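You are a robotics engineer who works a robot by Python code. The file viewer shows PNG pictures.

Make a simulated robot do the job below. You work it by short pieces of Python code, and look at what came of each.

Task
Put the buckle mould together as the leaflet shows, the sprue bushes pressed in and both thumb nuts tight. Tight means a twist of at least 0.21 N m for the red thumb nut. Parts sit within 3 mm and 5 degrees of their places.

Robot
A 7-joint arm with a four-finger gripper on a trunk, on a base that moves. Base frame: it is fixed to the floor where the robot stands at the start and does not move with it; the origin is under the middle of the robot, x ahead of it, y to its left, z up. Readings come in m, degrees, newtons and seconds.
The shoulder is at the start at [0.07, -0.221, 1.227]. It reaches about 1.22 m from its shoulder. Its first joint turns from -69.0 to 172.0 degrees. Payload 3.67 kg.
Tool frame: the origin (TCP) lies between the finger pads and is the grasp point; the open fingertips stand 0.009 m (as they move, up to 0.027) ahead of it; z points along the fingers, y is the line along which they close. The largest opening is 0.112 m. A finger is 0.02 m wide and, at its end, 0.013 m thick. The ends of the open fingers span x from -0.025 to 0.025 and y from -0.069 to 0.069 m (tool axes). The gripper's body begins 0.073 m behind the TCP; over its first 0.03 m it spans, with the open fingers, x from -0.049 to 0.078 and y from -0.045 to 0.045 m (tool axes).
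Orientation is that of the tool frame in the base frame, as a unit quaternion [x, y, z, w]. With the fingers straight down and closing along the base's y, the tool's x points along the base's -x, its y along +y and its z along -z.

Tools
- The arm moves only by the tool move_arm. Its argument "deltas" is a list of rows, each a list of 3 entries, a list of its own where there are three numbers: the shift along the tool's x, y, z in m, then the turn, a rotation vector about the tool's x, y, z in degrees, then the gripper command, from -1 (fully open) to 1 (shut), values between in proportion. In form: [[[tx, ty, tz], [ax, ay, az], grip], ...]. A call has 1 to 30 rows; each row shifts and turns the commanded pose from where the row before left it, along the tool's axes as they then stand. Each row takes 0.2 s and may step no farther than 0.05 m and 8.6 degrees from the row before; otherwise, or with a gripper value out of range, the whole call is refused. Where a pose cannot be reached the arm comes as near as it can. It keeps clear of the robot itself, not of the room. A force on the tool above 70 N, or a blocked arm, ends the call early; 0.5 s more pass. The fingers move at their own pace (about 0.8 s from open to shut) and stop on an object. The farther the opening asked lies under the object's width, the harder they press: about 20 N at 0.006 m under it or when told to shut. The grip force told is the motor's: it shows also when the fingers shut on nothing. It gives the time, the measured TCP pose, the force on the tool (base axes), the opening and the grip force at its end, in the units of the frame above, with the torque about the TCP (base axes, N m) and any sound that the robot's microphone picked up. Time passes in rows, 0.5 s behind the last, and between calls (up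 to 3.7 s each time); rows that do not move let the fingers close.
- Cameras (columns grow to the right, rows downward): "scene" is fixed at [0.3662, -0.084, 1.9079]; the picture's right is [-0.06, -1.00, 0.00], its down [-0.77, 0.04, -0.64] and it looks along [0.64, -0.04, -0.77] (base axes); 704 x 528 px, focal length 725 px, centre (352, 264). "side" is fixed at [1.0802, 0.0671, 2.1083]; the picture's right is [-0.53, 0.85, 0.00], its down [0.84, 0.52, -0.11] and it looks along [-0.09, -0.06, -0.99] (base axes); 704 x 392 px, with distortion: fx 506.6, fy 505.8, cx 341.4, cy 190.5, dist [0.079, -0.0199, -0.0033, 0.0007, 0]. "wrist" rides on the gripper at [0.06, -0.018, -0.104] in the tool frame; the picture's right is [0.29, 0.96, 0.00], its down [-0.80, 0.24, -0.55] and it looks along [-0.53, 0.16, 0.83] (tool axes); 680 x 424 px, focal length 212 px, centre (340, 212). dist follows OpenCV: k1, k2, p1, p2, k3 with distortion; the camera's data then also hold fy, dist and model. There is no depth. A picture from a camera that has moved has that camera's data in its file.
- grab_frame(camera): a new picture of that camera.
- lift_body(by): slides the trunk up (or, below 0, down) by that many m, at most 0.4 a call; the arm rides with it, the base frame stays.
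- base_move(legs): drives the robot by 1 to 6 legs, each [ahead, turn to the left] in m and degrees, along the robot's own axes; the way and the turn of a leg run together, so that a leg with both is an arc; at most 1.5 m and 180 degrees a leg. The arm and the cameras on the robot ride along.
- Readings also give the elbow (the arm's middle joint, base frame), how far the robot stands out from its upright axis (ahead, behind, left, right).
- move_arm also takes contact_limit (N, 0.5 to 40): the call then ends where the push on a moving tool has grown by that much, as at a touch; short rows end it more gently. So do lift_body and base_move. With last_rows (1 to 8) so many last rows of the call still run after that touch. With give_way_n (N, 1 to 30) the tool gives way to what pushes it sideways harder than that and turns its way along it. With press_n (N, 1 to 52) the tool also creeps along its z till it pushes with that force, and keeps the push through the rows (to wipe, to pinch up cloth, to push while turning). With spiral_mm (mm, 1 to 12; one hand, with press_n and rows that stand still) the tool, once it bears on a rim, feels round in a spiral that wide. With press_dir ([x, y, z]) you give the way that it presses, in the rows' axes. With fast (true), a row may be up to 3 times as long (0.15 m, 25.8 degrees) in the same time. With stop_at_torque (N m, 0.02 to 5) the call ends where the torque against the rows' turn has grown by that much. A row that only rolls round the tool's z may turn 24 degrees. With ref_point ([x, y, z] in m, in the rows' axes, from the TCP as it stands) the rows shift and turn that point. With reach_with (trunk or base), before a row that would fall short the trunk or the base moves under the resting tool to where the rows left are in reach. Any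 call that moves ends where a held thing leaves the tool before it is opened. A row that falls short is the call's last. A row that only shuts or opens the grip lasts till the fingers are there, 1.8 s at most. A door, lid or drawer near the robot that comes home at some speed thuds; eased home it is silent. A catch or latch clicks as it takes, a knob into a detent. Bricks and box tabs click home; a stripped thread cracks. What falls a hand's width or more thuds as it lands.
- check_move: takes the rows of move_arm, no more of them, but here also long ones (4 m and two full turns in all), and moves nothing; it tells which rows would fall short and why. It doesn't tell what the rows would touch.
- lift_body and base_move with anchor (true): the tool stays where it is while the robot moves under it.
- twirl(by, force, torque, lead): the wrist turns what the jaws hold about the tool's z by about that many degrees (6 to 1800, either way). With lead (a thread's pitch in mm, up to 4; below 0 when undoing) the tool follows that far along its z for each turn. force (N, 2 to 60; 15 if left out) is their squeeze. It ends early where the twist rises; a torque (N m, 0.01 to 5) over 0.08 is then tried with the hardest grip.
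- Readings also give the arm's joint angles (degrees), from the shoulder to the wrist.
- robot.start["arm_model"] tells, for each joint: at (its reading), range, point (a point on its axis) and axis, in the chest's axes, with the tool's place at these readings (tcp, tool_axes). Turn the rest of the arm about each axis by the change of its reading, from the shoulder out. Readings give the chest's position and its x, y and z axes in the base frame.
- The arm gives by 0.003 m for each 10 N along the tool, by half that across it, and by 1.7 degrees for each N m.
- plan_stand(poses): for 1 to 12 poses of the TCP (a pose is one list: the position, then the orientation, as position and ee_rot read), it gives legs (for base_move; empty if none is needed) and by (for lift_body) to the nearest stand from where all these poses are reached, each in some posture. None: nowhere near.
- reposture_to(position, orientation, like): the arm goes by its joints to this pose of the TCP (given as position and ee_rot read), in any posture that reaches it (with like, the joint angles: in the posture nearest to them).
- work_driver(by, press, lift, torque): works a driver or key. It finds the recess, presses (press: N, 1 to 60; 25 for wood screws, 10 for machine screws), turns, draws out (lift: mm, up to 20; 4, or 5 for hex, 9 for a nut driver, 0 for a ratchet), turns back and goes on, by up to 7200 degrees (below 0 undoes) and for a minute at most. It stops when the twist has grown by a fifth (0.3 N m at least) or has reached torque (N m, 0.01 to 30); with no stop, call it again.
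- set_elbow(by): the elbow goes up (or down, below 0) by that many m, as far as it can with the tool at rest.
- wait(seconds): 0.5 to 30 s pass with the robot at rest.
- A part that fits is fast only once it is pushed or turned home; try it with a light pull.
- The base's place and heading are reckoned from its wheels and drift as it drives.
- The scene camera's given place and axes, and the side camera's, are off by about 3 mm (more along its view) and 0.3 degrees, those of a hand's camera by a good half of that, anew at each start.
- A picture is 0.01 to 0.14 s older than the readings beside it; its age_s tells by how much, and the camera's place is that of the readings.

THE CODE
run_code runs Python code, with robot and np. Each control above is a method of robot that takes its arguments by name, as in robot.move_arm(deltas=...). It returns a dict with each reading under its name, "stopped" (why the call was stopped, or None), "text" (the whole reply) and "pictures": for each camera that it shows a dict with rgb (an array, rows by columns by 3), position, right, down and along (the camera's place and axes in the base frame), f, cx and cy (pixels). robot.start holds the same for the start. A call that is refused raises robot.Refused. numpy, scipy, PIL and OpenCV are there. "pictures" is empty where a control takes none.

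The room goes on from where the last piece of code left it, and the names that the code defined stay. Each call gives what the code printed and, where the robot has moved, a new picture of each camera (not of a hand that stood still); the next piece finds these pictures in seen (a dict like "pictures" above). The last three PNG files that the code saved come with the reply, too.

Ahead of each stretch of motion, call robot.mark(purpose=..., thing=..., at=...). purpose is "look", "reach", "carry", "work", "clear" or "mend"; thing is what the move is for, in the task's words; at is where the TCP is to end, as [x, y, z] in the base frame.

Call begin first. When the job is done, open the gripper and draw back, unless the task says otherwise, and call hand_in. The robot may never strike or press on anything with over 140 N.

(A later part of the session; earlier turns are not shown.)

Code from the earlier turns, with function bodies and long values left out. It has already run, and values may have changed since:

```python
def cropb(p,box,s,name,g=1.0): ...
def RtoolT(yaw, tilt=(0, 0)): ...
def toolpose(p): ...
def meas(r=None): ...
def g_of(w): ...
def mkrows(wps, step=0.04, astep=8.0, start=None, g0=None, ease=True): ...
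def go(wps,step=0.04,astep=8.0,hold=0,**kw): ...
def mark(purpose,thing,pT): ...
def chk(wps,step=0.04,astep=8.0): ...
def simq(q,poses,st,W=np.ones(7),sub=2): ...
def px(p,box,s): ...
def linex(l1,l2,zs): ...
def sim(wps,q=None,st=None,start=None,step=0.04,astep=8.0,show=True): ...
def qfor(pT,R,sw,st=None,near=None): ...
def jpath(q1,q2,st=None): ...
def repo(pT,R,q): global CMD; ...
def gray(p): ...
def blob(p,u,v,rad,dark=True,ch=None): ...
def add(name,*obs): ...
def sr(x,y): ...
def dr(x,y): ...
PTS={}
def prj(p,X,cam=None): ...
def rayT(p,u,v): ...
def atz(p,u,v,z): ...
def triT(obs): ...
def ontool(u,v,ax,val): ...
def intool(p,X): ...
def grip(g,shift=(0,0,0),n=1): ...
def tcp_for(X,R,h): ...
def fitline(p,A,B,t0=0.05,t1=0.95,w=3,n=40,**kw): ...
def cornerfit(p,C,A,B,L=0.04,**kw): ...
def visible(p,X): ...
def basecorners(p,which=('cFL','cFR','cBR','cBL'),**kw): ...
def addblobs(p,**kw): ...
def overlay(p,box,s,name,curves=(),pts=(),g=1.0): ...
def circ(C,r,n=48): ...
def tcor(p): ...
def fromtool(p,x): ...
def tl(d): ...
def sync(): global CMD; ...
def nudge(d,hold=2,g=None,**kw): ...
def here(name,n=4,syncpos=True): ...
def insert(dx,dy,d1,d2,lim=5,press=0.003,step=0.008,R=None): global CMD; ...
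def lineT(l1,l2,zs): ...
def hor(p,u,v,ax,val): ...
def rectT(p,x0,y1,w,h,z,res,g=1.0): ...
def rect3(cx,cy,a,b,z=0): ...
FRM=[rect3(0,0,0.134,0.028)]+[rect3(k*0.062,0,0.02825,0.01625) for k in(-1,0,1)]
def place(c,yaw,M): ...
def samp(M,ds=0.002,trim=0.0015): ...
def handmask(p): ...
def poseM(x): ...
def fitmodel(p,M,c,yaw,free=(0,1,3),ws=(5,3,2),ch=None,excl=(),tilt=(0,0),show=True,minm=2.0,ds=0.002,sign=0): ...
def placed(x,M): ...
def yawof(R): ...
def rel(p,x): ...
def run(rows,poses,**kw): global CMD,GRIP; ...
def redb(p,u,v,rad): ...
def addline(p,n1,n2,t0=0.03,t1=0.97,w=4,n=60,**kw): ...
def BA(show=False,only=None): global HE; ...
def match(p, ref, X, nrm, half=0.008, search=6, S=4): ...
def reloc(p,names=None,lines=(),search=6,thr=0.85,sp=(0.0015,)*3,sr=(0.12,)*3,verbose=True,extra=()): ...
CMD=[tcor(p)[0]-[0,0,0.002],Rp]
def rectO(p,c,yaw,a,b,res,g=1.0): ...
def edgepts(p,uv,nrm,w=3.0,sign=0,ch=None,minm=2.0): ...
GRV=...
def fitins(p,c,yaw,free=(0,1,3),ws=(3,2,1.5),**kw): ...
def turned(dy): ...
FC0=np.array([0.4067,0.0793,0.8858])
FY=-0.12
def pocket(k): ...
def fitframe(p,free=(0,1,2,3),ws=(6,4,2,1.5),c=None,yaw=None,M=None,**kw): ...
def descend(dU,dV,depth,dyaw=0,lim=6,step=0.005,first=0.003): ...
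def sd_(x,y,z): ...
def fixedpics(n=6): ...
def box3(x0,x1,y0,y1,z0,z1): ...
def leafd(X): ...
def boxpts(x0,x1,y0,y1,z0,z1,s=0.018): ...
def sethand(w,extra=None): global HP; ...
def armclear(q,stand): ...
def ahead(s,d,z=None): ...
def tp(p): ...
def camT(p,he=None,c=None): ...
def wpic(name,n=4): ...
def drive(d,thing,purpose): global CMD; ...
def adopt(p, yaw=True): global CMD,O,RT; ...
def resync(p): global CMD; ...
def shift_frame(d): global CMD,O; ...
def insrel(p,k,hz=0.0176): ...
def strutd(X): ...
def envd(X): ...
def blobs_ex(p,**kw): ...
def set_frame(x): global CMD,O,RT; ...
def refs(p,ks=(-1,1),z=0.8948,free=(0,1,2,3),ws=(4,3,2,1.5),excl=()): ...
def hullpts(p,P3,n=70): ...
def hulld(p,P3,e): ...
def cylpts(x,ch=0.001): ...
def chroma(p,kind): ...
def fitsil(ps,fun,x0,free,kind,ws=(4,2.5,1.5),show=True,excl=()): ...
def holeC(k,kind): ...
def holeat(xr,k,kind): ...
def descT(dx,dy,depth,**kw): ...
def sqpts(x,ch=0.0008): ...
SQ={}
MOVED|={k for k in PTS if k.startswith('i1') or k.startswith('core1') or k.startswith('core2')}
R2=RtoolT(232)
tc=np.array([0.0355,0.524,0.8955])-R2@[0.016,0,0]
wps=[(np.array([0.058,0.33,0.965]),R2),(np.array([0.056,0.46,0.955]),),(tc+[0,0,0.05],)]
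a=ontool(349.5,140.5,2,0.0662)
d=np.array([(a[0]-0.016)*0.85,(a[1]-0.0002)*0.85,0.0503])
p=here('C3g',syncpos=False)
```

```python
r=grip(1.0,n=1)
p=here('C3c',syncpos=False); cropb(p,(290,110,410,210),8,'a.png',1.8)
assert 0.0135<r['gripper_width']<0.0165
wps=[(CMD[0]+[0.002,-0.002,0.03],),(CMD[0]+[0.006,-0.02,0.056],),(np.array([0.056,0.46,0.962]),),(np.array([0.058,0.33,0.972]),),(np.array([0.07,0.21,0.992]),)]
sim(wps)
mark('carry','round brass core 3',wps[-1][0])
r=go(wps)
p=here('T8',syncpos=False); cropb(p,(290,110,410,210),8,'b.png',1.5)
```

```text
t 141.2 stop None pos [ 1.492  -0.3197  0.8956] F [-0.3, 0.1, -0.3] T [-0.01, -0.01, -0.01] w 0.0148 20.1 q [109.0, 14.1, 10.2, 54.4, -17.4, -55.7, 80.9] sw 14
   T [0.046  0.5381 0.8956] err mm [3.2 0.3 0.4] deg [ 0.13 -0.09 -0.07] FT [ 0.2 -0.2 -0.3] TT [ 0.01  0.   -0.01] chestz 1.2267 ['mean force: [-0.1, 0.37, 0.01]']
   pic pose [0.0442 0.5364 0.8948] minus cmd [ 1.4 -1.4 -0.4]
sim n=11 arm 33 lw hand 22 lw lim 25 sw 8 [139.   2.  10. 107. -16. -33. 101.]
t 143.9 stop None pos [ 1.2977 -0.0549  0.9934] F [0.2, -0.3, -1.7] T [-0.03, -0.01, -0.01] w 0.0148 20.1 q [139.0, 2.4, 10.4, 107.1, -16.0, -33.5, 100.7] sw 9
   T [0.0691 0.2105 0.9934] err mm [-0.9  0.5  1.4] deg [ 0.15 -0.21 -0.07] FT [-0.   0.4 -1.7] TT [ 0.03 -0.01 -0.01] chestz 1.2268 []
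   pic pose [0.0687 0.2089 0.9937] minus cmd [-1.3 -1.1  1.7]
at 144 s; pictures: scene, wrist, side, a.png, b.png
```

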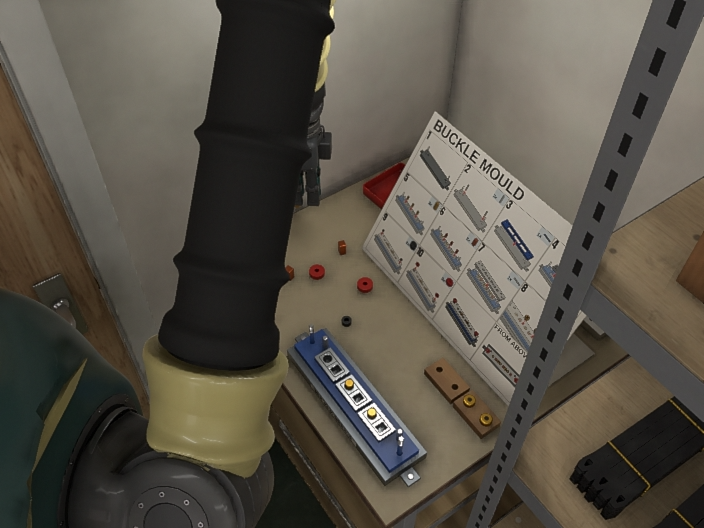

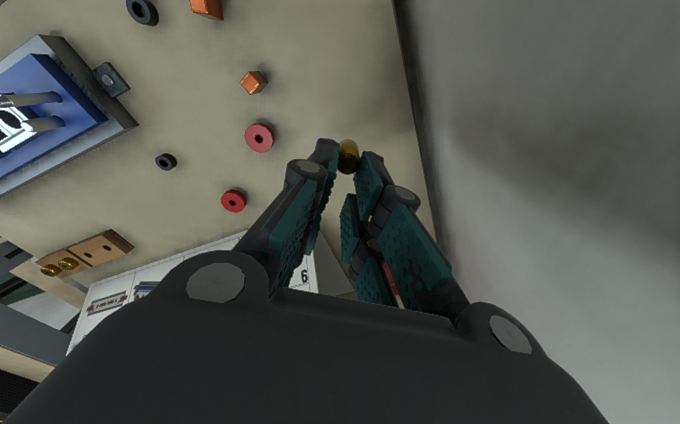

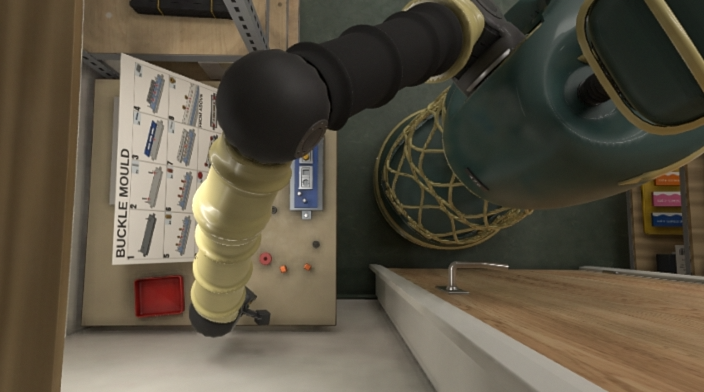

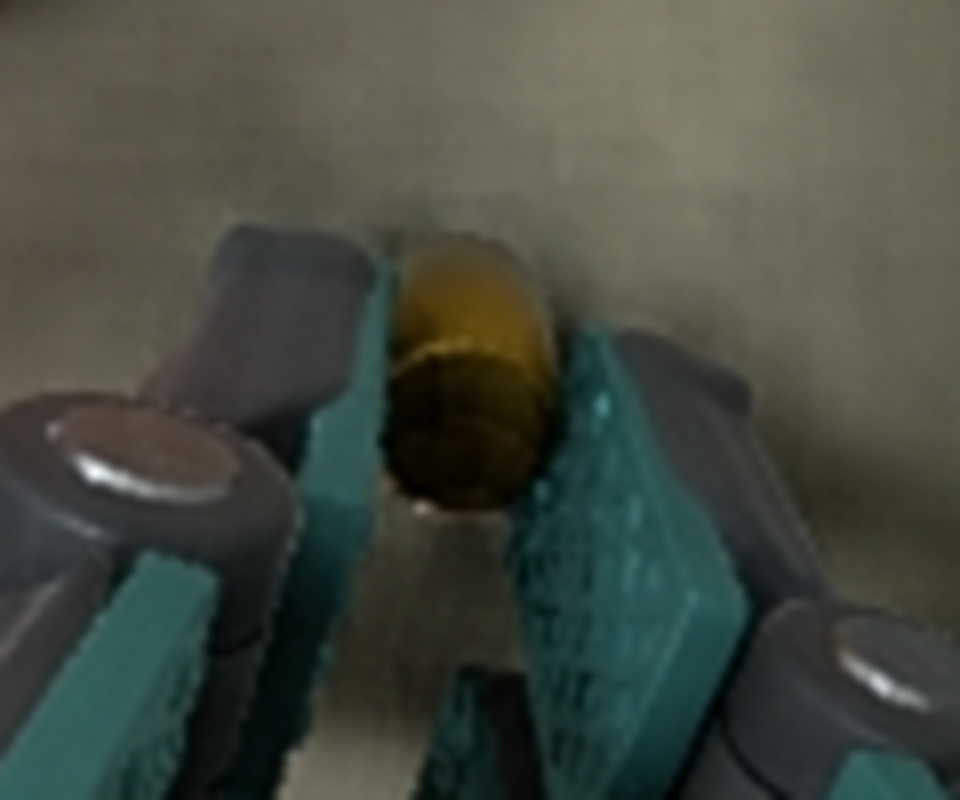

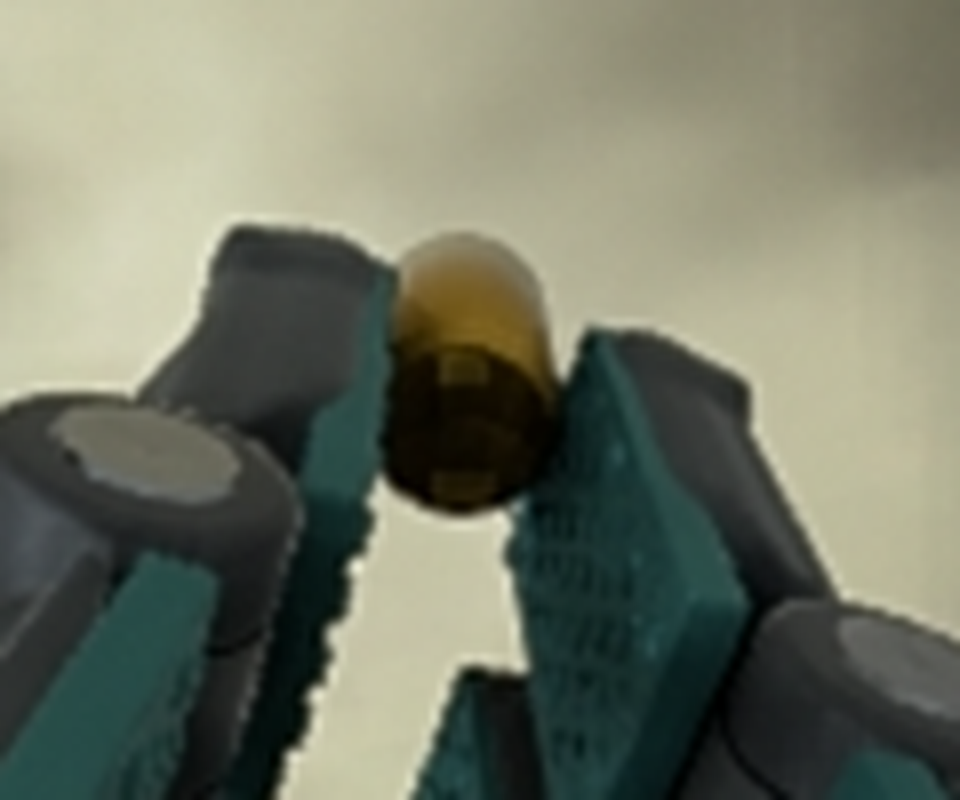

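```python
print(ontool(290+467/8-.5,110+428/8-.5,2,0.0152).round(4), ontool(290+465/8-.5,110+438/8-.5,2,0.0155).round(4))
r=drive(-0.23,'round brass core 3','carry')
p=here('T9',syncpos=False)
x=fitframe(p,free=(0,1,3),ws=(9,6,4,2))
overlay(p,(80,130,360,310),4,'a.png',placed(x,FRM),g=1.2)
```

```text
[0.017  0.0005 0.0152] [0.0161 0.0006 0.0155]
t 145.9 stop None pos [1.0797 0.0077 0.9945] F [-0.1, 0.0, -0.7] T [0.01, -0.04, 0.01] w 0.0148 20.7 q [139.0, 2.5, 10.4, 107.1, -16.0, -33.5, 100.7] sw 9
   stand [  0.6058  -0.5848 133.2579   1.2283] []
   pic pose [0.219  0.04   0.9958] minus cmd [-1.7  0.5  3.8]
fit [0.4015 0.0828 0.8858] yaw 0.89 tilt [0. 0.] inl 176/431 rms 0.30 sd [0.19 0.07 0.88]
at 146 s; pictures: scene, wrist, side, a.png
```

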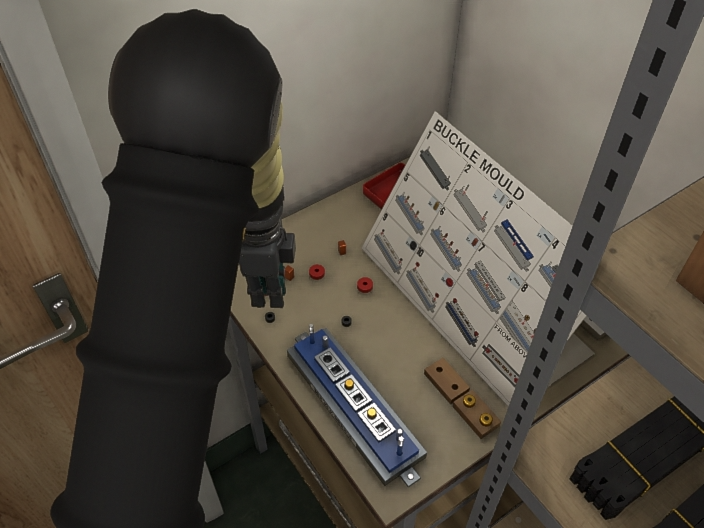

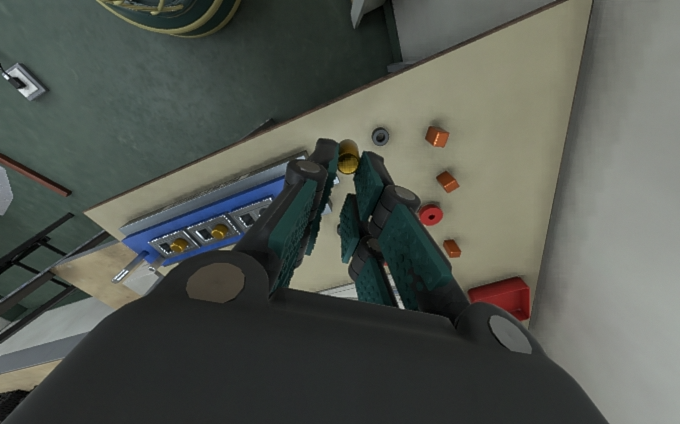

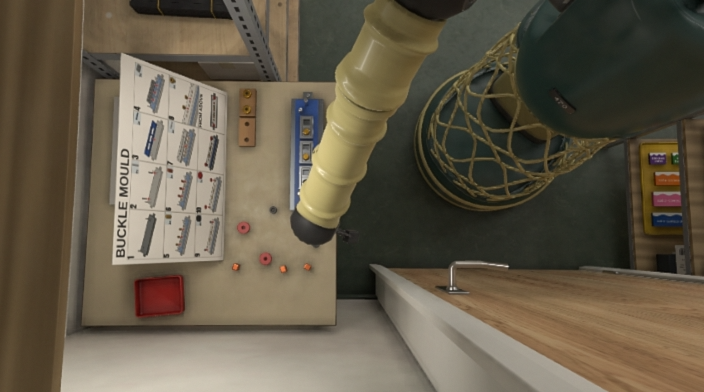

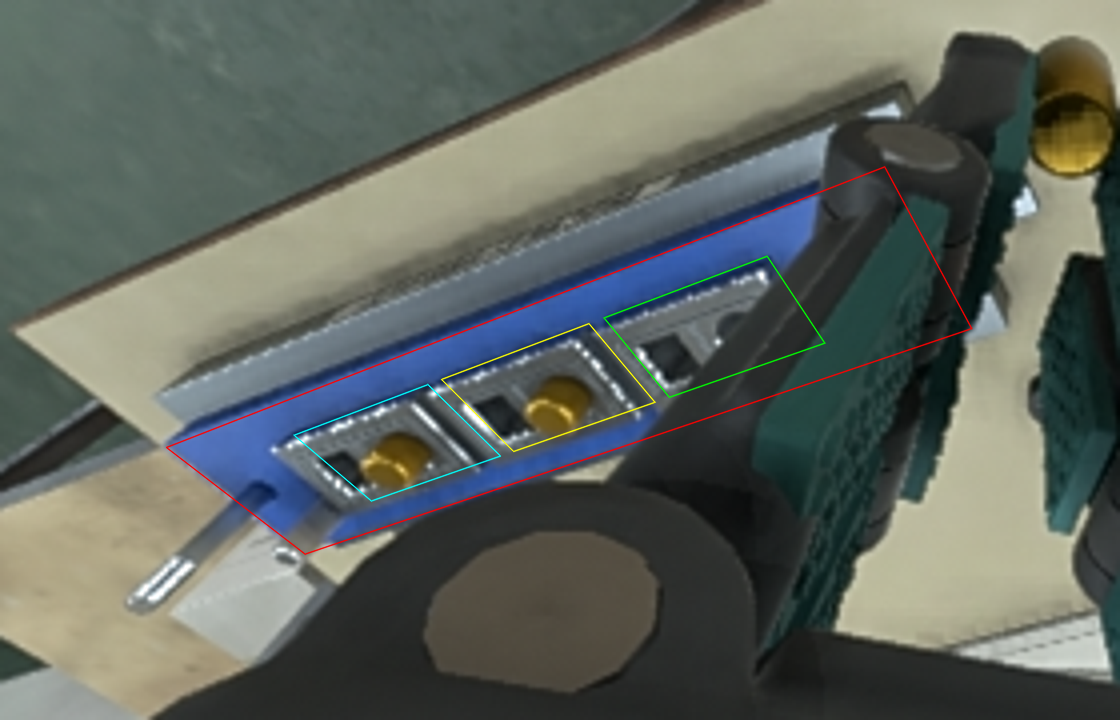

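```python
reloc(p,search=7,thr=0.8,sp=(.006,.006,.0015),sr=(.12,.12,.5),extra=blobs_ex(p,sp2=8,nut1=9),lines=[('cFL','cFR',.02,.98),('cFL','cBL',.03,.8)])
xr=refs(p,ks=(-1,0,1),free=(0,1,3),ws=(3,2,1.5))
overlay(p,(80,130,360,310),4,'a.png',place(FC0,FY,FRM[:1]) if False else placed(np.r_[FC0,np.radians(FY),0,0],FRM[:1])+[m for k in (-1,0,1) for m in placed(xr,[mm+[k*0.062,0,0] for mm in GRV])],g=1.2)
```

```text
line cFL cFR 52 [0.95 0.69 0.5  0.33]
line cFL cBL 16 [1.19 1.34 1.48 1.65]
reloc [ 3.7 -0.7 -0.1] [-0.02 -0.06 -0.47] sd [0.33 0.47 0.81] sp2:1.8 nut1:12.5 cBR:0.6 nut1:2.2 
   tool at [0.2226 0.0393 0.9958]
fit [0.4043 0.079  0.8948] yaw -1.05 tilt [0. 0.] inl 87/103 rms 0.20 sd [0.12 0.13 1.82]
at 146 s; pictures: a.png
```

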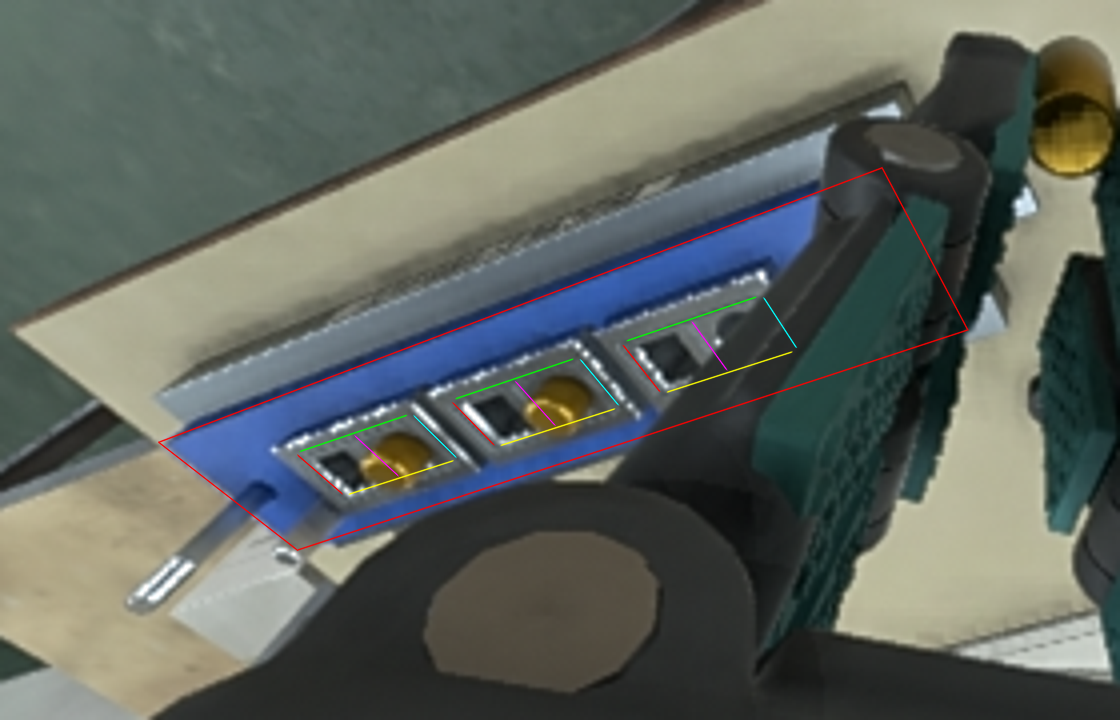

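```python
adopt(p); CMD[0]=tcor(p)[0]
Rp=RtoolT(197); t3=holeC(-1,'r')+[-0.001,0,0.0515]-Rp@[0.017,0.0005,0]
wps=[(np.array([0.30,0.068,0.99]),RtoolT(208)),(np.array([0.338,0.081,0.975]),Rp),(t3,)]
sim(wps)
mark('carry','round brass core 3',t3)
r=go(wps)
p=here('C3p',syncpos=False)
xr=refs(p,ks=(-1,0,1),ws=(6,4,3,2,1.5))
h=holeat(xr,-1,'r'); print(intool(p,h).round(4))
def ovr(p,xr,box=(200,60,500,360),s=3.4,extra=(),g=1.2,name='a.png'):
    overlay(p,box,s,name,[m for k in (-1,0,1) for m in placed(xr,[mm+[k*0.062,0,0] for mm in GRV])]+list(extra),g=g)
ovr(p,xr,extra=[circ(h,0.0077)])
```

```text
sim n=7 arm 165 door hand 126 door lim 26 sw 3 [138.   5.  -2. 115.  -6. -24. 117.]
t 148.3 stop None pos [ 0.9962 -0.0975  0.9435] F [1.0, 0.8, -0.4] T [0.01, -0.02, 0.04] w 0.0148 19.9 q [138.6, 5.1, -2.2, 115.1, -6.0, -23.1, 116.2] sw 2
   T [0.3509 0.0839 0.9435] err mm [ 3.3 -0.  -2.7] deg [0.27 0.31 0.19] FT [-1.3 -0.1 -0.4] TT [0.   0.02 0.04] chestz 1.2278 []
   pic pose [0.3485 0.0827 0.9448] minus cmd [ 0.9 -1.3 -1.4]
fit [0.4044 0.0811 0.8967] yaw 1.62 tilt [0. 0.] inl 78/115 rms 0.25 sd [0.13 0.14 0.4  1.52]
[0.0186 0.0018 0.0482]
at 148 s; pictures: scene, wrist, side, a.png
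```

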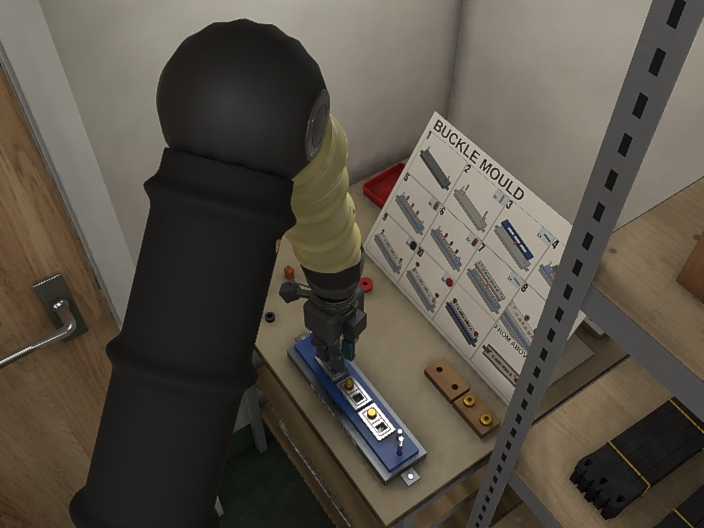

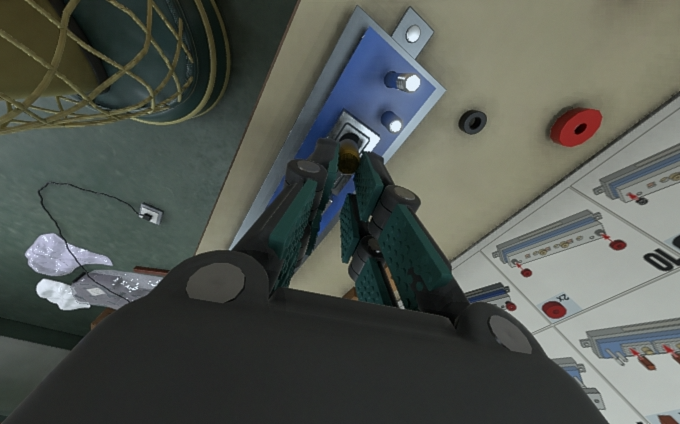

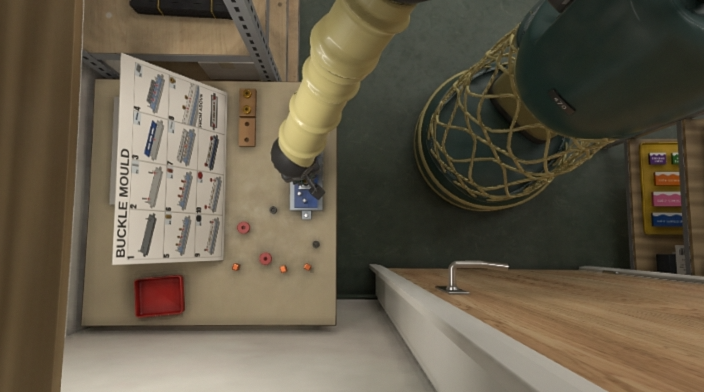

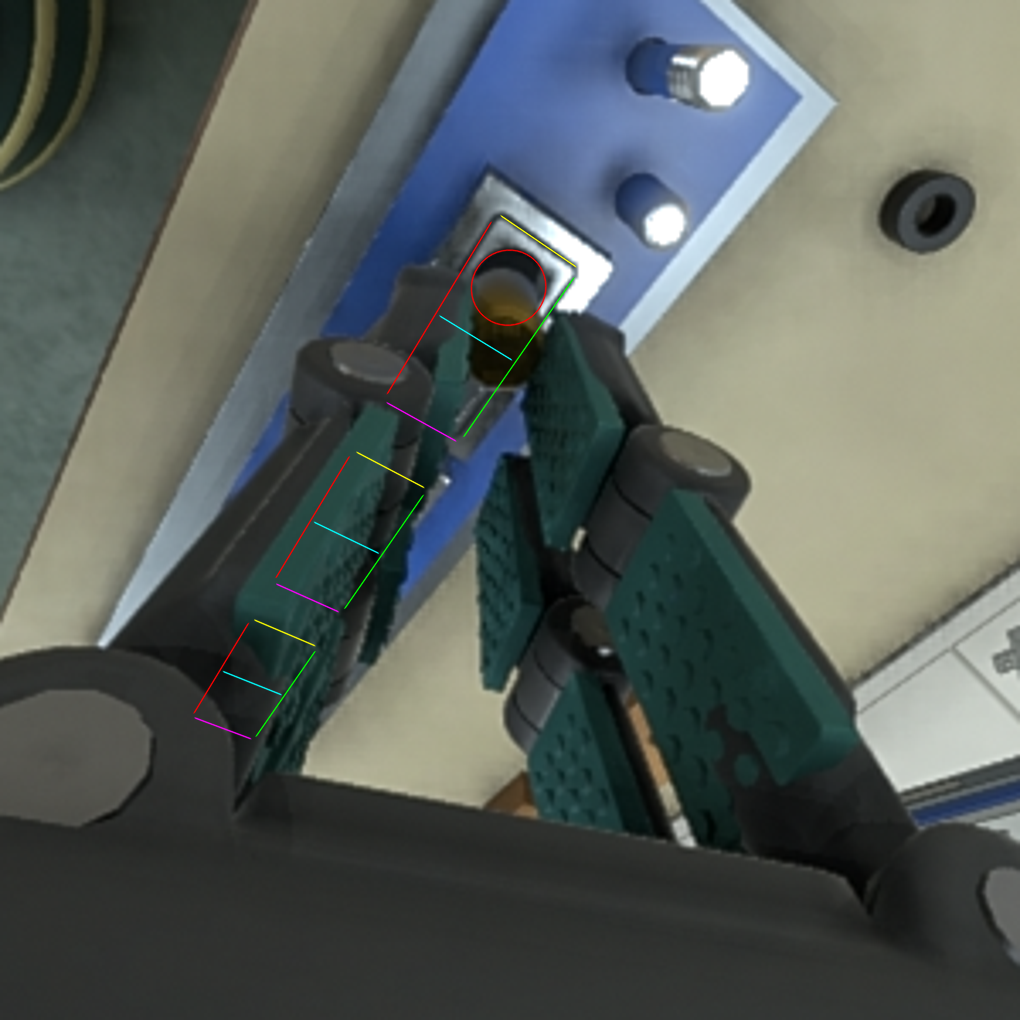

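```python
xf=fitframe(p,free=(0,1,2,3),M=FRM[:1],ws=(5,3,2,1.5))
Mg=[mm+[-0.062,0,0] for mm in GRV]
x2=fitmodel(p,Mg,np.array([xf[0],xf[1],xf[2]+0.009]),np.degrees(xf[3]),free=(0,1),ws=(3,2,1.5),ch='v',ds=0.001)
print(intool(p,holeat(np.r_[xf[:2],xf[2]+0.009,xf[3]],-1,'r')).round(4), intool(p,holeat(x2,-1,'r')).round(4))
h=holeat(x2,-1,'r')
overlay(p,(300,90,400,190),9,'a.png',placed(x2,Mg)+[circ(h,0.0077)],g=1.2)
overlay(p,(220,0,470,260),4,'b.png',placed(xf,FRM[:1]),g=1.2)
```

```text
fit [0.4044 0.0792 0.8859] yaw -0.04 tilt [0. 0.] inl 165/192 rms 0.21 sd [0.06 0.07 0.2  0.69]
fit [0.4047 0.0792 0.8949] yaw -0.04 tilt [0. 0.] inl 55/64 rms 0.21 sd [0.07 0.06]
[0.0186 0.0021 0.05  ] [0.0183 0.002  0.05  ]
at 148 s; pictures: a.png, b.png
```

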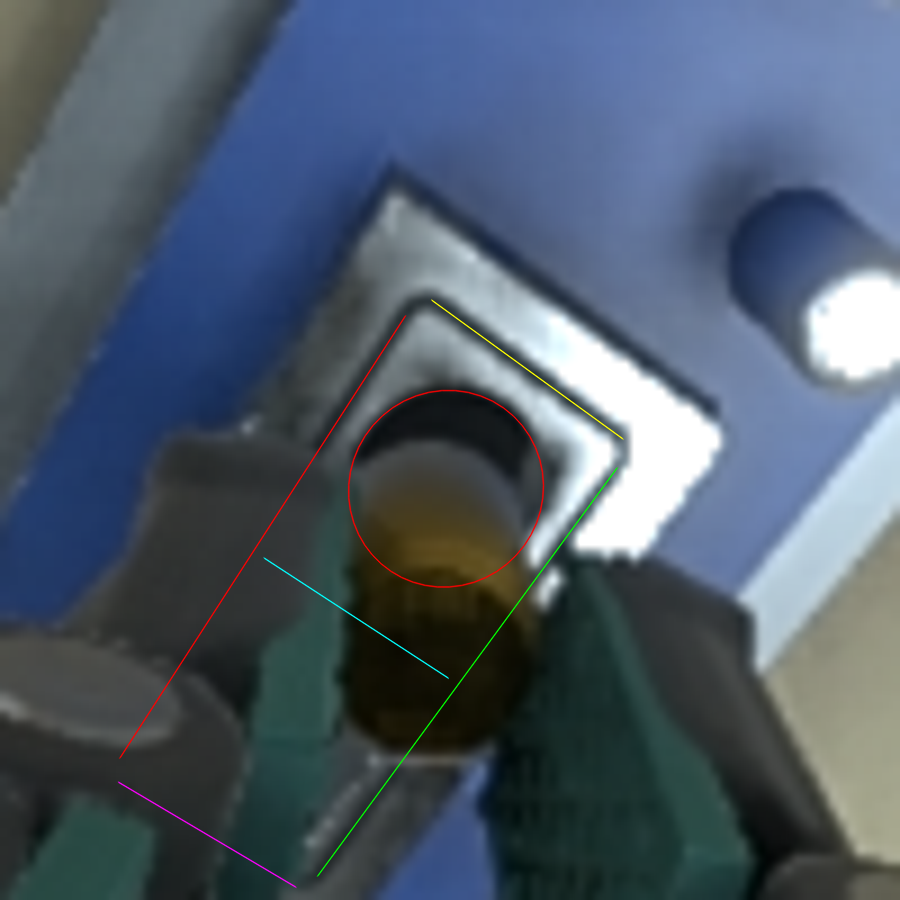

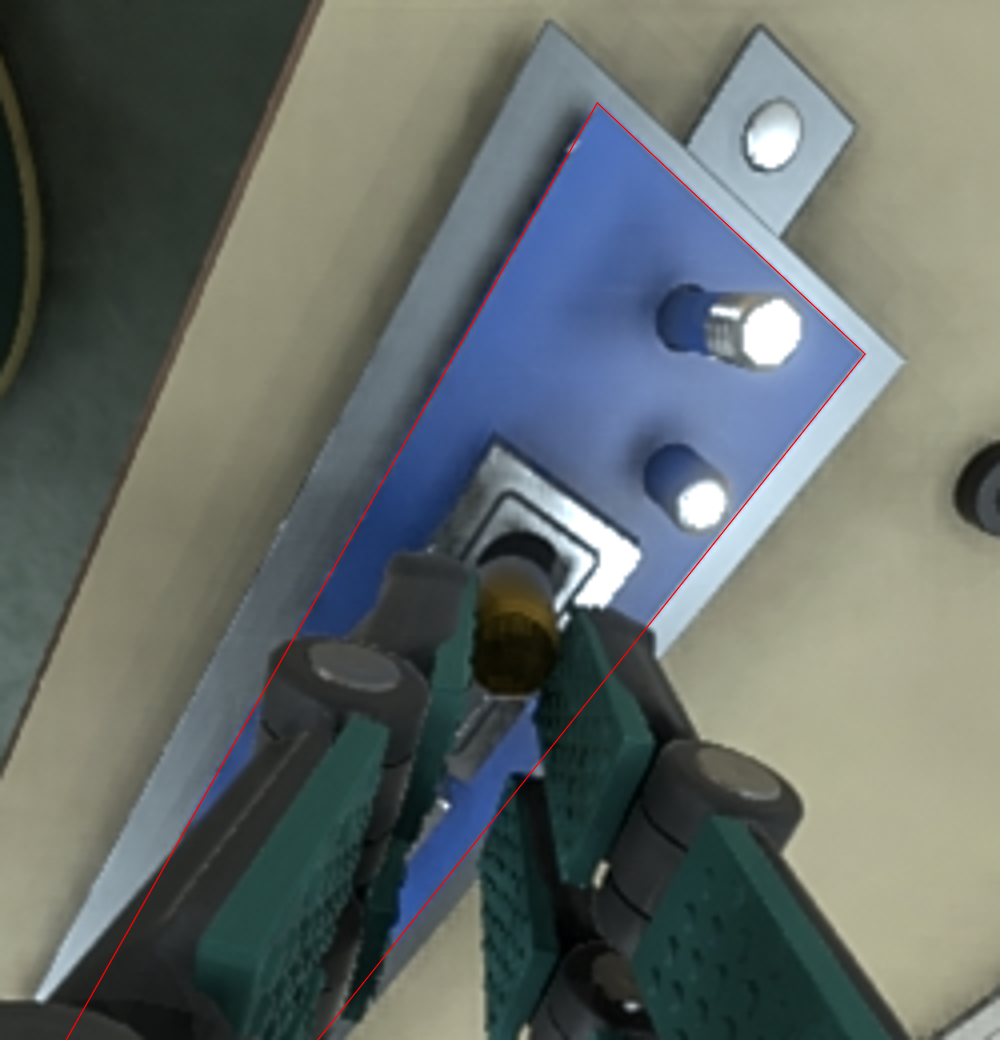

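```python
r=descT(0.0012,0.0014,0.0255,lim=5)
p=here('C3i',syncpos=False)
xf=fitframe(p,free=(0,1,2,3),M=FRM[:1],ws=(5,3,2,1.5))
x2=fitmodel(p,Mg,np.array([xf[0],xf[1],xf[2]+0.009]),np.degrees(xf[3]),free=(0,1),ws=(3,2,1.5),ch='v',ds=0.001)
h=holeat(x2,-1,'r'); print(intool(p,h).round(4))
overlay(p,(290,100,410,210),8,'a.png',placed(x2,Mg)+[circ(h,0.0077)],g=1.4)
```

```text
t 150.5 stop stopped in row 7: the force on the tool changed by as much as was asked; the commanded pose now lies on the row's line, as far along as the tool got pos [ 0.9999 -0.0984  0.9218] F [2.5, 0.8, -0.7] T [0.01, -0.07, -0.04] w 0.0148 20.2 q [136.1, 5.0, -2.2, 114.4, -5.6, -21.3, 115.8] sw 2
   T [0.3483 0.0867 0.9218] err mm [2.2 1.7 1.1] deg [0.27 0.31 0.19] FT [-2.5  0.7 -0.7] TT [ 0.03  0.06 -0.04] chestz 1.2278 []
   went down 21.7 mm
   pic pose [0.3475 0.0853 0.9225] minus cmd [ 1.5  0.3 -2. ]
fit [0.4053 0.0805 0.8867] yaw 0.02 tilt [0. 0.] inl 162/184 rms 0.17 sd [0.05 0.06 0.15 0.58]
fit [0.4058 0.0809 0.8957] yaw 0.02 tilt [0. 0.] inl 59/65 rms 0.18 sd [0.06 0.06]
[0.0167 0.0005 0.0269]
at 150 s; pictures: scene, wrist, side, a.png
```

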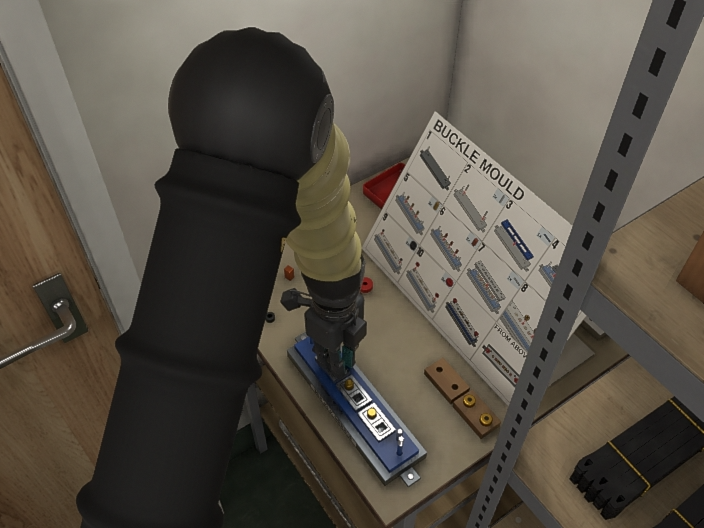

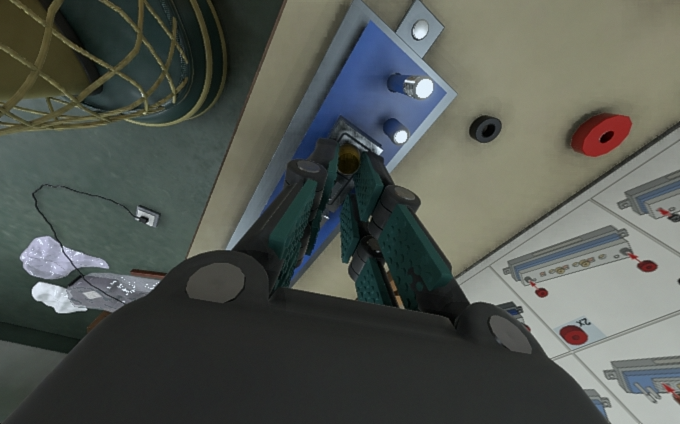

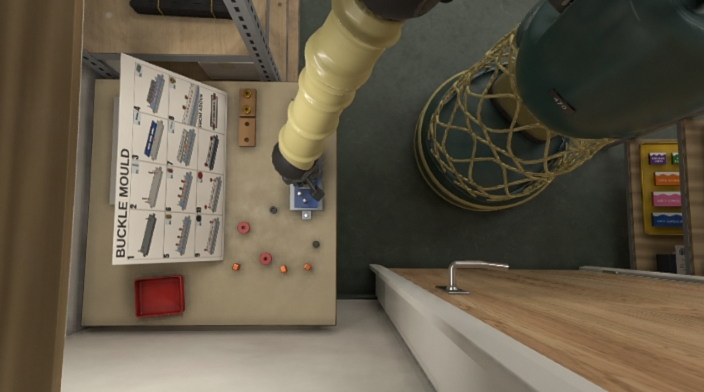

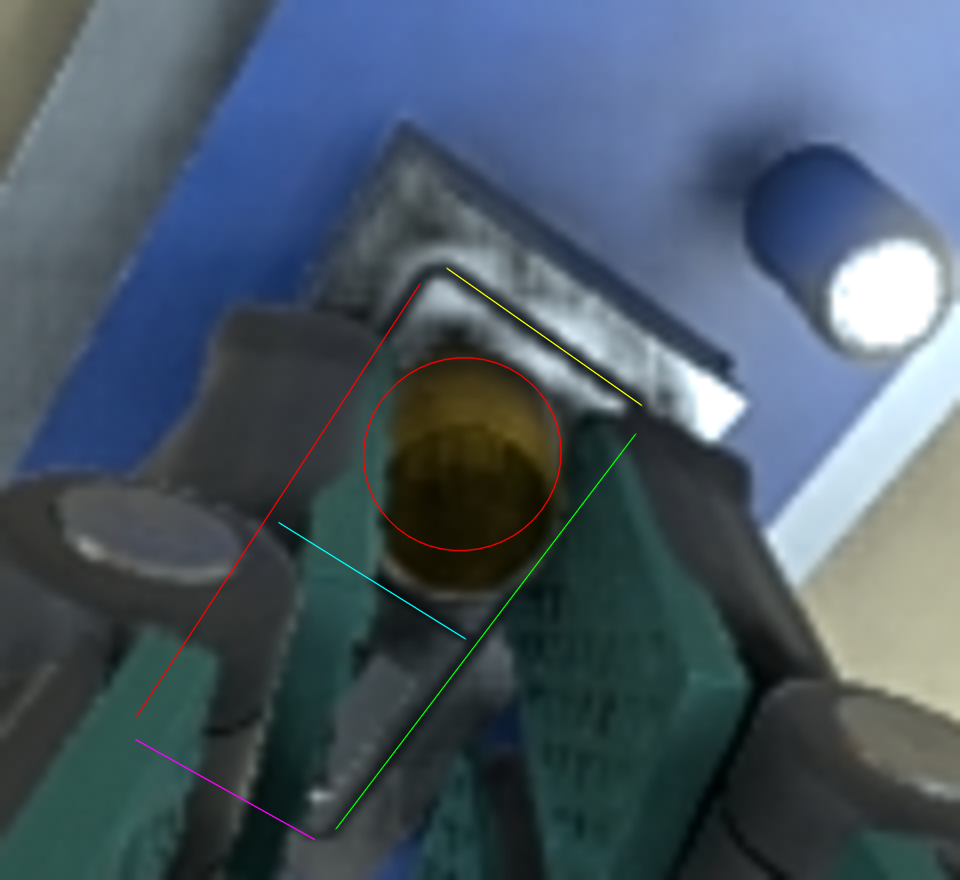

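```python
shift_frame([-0.0012,0.001])
print(SQ)
mark('clear','round brass core 3',CMD[0]+[0,0,0.04])
r=grip(g_of(0.024),n=0)
Rg=RtoolT(199); s2=np.array([0.1239,0.1329,0.8795]); tg=s2+[0,0,0.0185]-Rg@[0.016,0,0]
wps=[(CMD[0]+[0,0,0.035],),(CMD[0]+[-0.02,0.006,0.056],),(np.array([0.25,0.11,0.978]),Rg),(tg+[0.01,-0.002,0.055],),(tg+[0,0,0.04],)]
sim(wps)
mark('reach','copper core 1',tg)
r=go(wps)
p=here('S2h',syncpos=False)
x=fitsil([p],sqpts,[s2[0],s2[1],0.8795,0.8515,np.radians(19)/10,0.0074,0.0064],(0,1,4),'cu',ws=(6,4,2.5,1.5))
print(intool(p,x[:3]).round(4),np.degrees(x[4]*10),yawof(tcor(p)[1]))
def sqc(x): P=sqpts(x); return [P[4:8][[0,1,3,2,0]],P[8:12][[0,1,3,2,0]]]
overlay(p,(300,90,400,190),9,'a.png',sqc(x),g=1.2)
```

```text
{'sq1': array([ 0.1291,  0.2475,  0.8795,  0.8529, -0.0268,  0.0065,  0.0055]), 'sq2': array([0.1239, 0.1329, 0.8795, 0.8518, 0.0332, 0.0069, 0.0054]), 'sq3': array([ 0.1287,  0.0741,  0.8793,  0.8532, -0.0511,  0.0057,  0.0064])}
t 151.0 stop None pos [ 0.9991 -0.0986  0.921 ] F [-0.9, 0.5, -0.1] T [-0.01, -0.01, -0.01] w 0.024 0.0 q [136.1, 5.0, -2.3, 114.5, -5.3, -21.2, 116.0] sw 2
   T [0.3503 0.0854 0.921 ] err mm [ 3.   1.5 -3.5] deg [ 0.27  0.31 -0.32] FT [ 0.5 -0.9 -0.1] TT [ 0.01  0.   -0.01] chestz 1.2278 ['mean force: [0.78, 0.24, -0.28]']
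sim n=8 arm 127 lw hand 91 lw lim 20 sw 1 [126.  -3.   4.  85.  -2. -40. 120.]
t 153.2 stop None pos [ 1.203  -0.0319  0.9353] F [-1.1, -0.6, 0.3] T [0.03, -0.02, 0.0] w 0.024 0.1 q [125.8, -3.2, 3.7, 85.7, -1.8, -39.8, 120.0] sw 1
   T [0.1426 0.1395 0.9353] err mm [ 3.6  1.4 -2.7] deg [ 0.13  0.1  -0.12] FT [ 1.2 -0.1  0.3] TT [-0.01  0.03  0.  ] chestz 1.2275 []
   pic pose [0.1415 0.1373 0.9355] minus cmd [ 2.5 -0.9 -2.5]
sil [0.1228 0.1313 0.8795 0.8515 0.0412 0.0074 0.0064] n 70 inl 53 sd [0.14 0.12 2.16]
[0.0196 0.0003 0.0561] 23.608158121441978 198.97519345529912
at 153 s; pictures: scene, wrist, side, a.png
```

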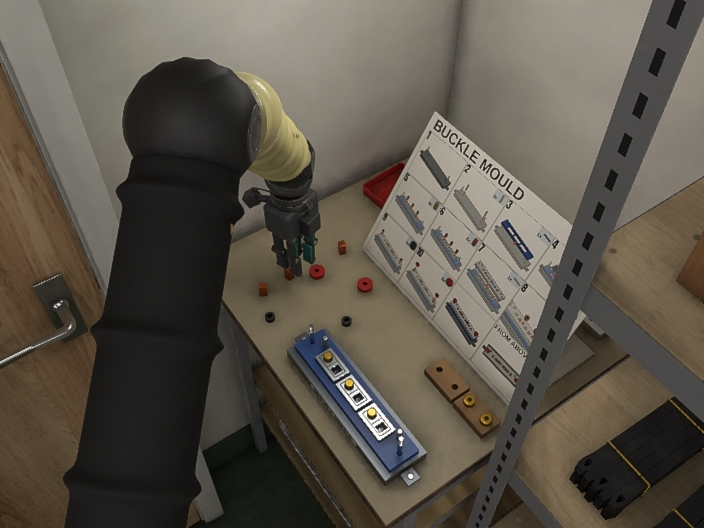

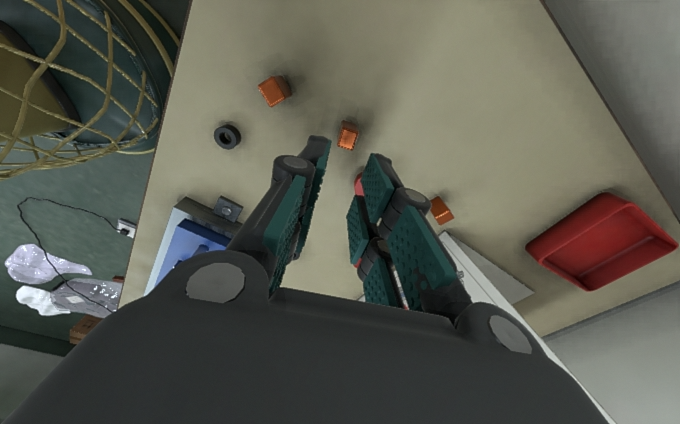

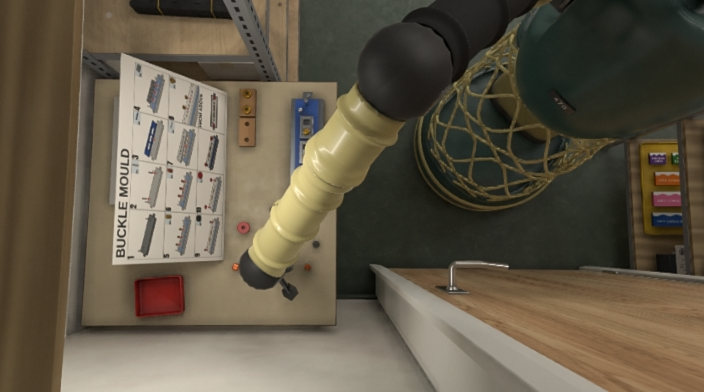

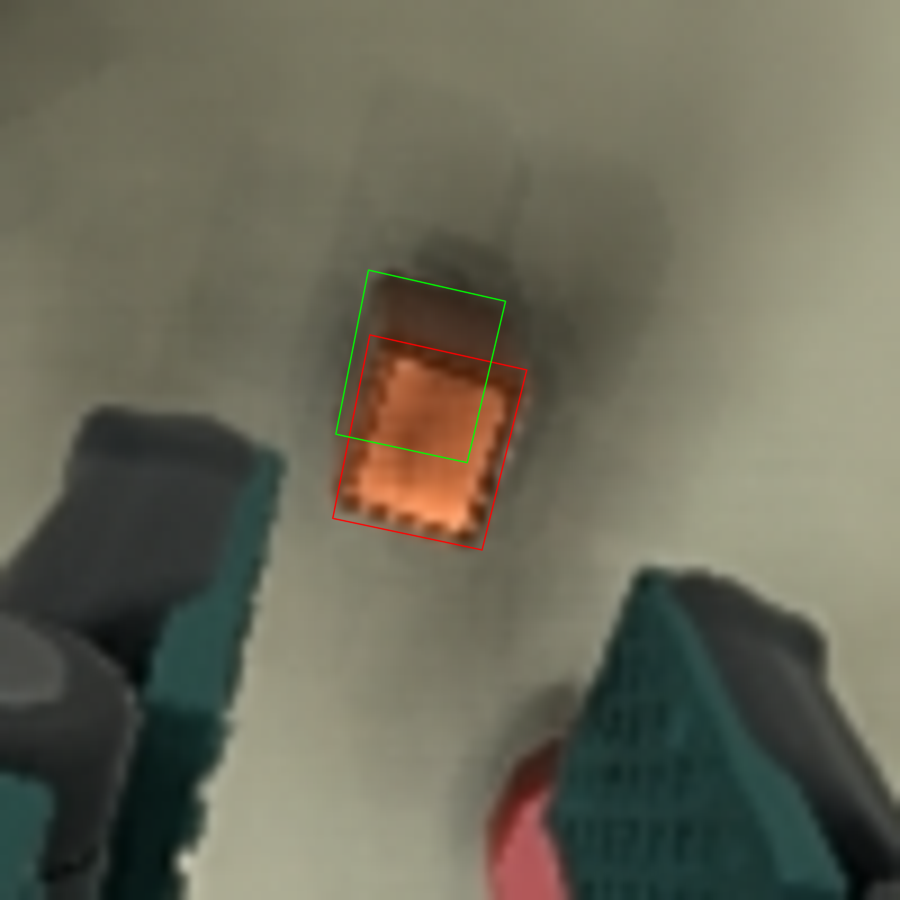

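```python
def topfit(p,c,yaw,a=0.0058,b=0.0048,free=(0,1,3),sign=0,ch='v',ws=(2.5,1.5,1.0)):
    M=[np.array([[-a*.75,-b,0],[a*.75,-b,0]]),np.array([[a,-b*.75,0],[a,b*.75,0]]),np.array([[a*.75,b,0],[-a*.75,b,0]]),np.array([[-a,b*.75,0],[-a,-b*.75,0]])]
    return fitmodel(p,M,np.array(c),yaw,free=free,ws=ws,ch=ch,ds=0.0005,sign=sign),M
C=[ontool(300+u/9-.5,90+v/9-.5,2,0.0561) for u,v in [(398,357),(505,390),(468,535),(352,500)]]
C=np.array(C); print(C.round(4),C.mean(0).round(4))
for i in range(4):
    d=C[(i+1)%4]-C[i]; print(np.linalg.norm(d).round(4),np.degrees(np.arctan2(d[1],d[0])).round(1))
xt,M=topfit(p,x[:3],20,a=0.0064,b=0.0053)
print(intool(p,xt[:3]).round(4))
overlay(p,(320,110,380,170),15,'a.png',placed(xt,M),g=1.0)
```

```text
[[ 0.0256 -0.0041  0.0561]
 [ 0.0257  0.0048  0.0561]
 [ 0.0138  0.0057  0.0561]
 [ 0.0138 -0.0044  0.0561]] [0.0197 0.0005 0.0561]
0.0089 89.7
0.0119 176.0
0.0101 -89.9
0.0118 1.5
fit [0.123  0.1313 0.8795] yaw 11.82 tilt [0. 0.] inl 25/27 rms 0.20 sd [ 0.11  0.1  39.46]
[0.0194 0.0003 0.0561]
at 153 s; pictures: a.png
```

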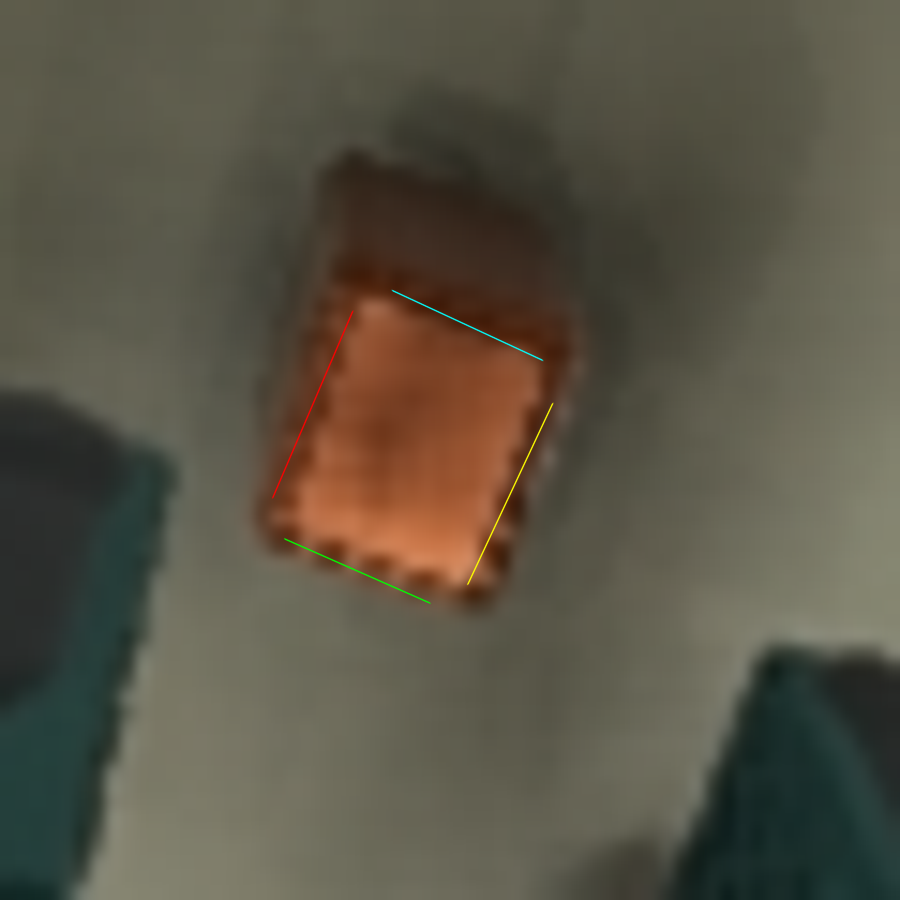

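```python
d=np.array([0.003,0.0001,0.0378]); mark('reach','copper core 1',tl(d))
r=go([(tl([d[0],d[1],0.012]),),(tl(d),)],step=0.025)
p=here('S2g',syncpos=False); cropb(p,(310,120,390,200),11,'a.png',1.5)
X0=fromtool(p,[0.016,0.0003,0.0185]); x=fitsil([p],sqpts,[X0[0],X0[1],X0[2],X0[2]-0.028,np.radians(19)/10,0.0072,0.006],(0,1,4),'cu',ws=(3,2,1.5))
print(intool(p,x[:3]).round(4),np.degrees(x[4]*10))
overlay(p,(310,120,390,200),11,'b.png',sqc(x),g=1.5)
```

```text
t 154.4 stop None pos [ 1.207  -0.0288  0.8961] F [-0.2, -0.5, 0.6] T [0.03, 0.0, 0.0] w 0.024 0.1 q [122.4, -3.8, 3.3, 84.4, -1.3, -37.6, 119.9] sw 1
   T [0.1376 0.139  0.8961] err mm [ 1.4  1.8 -4.1] deg [ 0.13  0.1  -0.27] FT [0.4 0.3 0.6] TT [-0.03  0.02  0.  ] chestz 1.2275 []
   pic pose [0.1383 0.1381 0.8965] minus cmd [ 2.1  0.9 -3.7]
sil [0.1237 0.133  0.878  0.85   0.0403 0.0072 0.006 ] n 70 inl 44 sd [0.11 0.09 1.6 ]
[ 0.0154 -0.0002  0.0185] 23.092269117251917
at 154 s; pictures: scene, wrist, side, a.png, b.png
```

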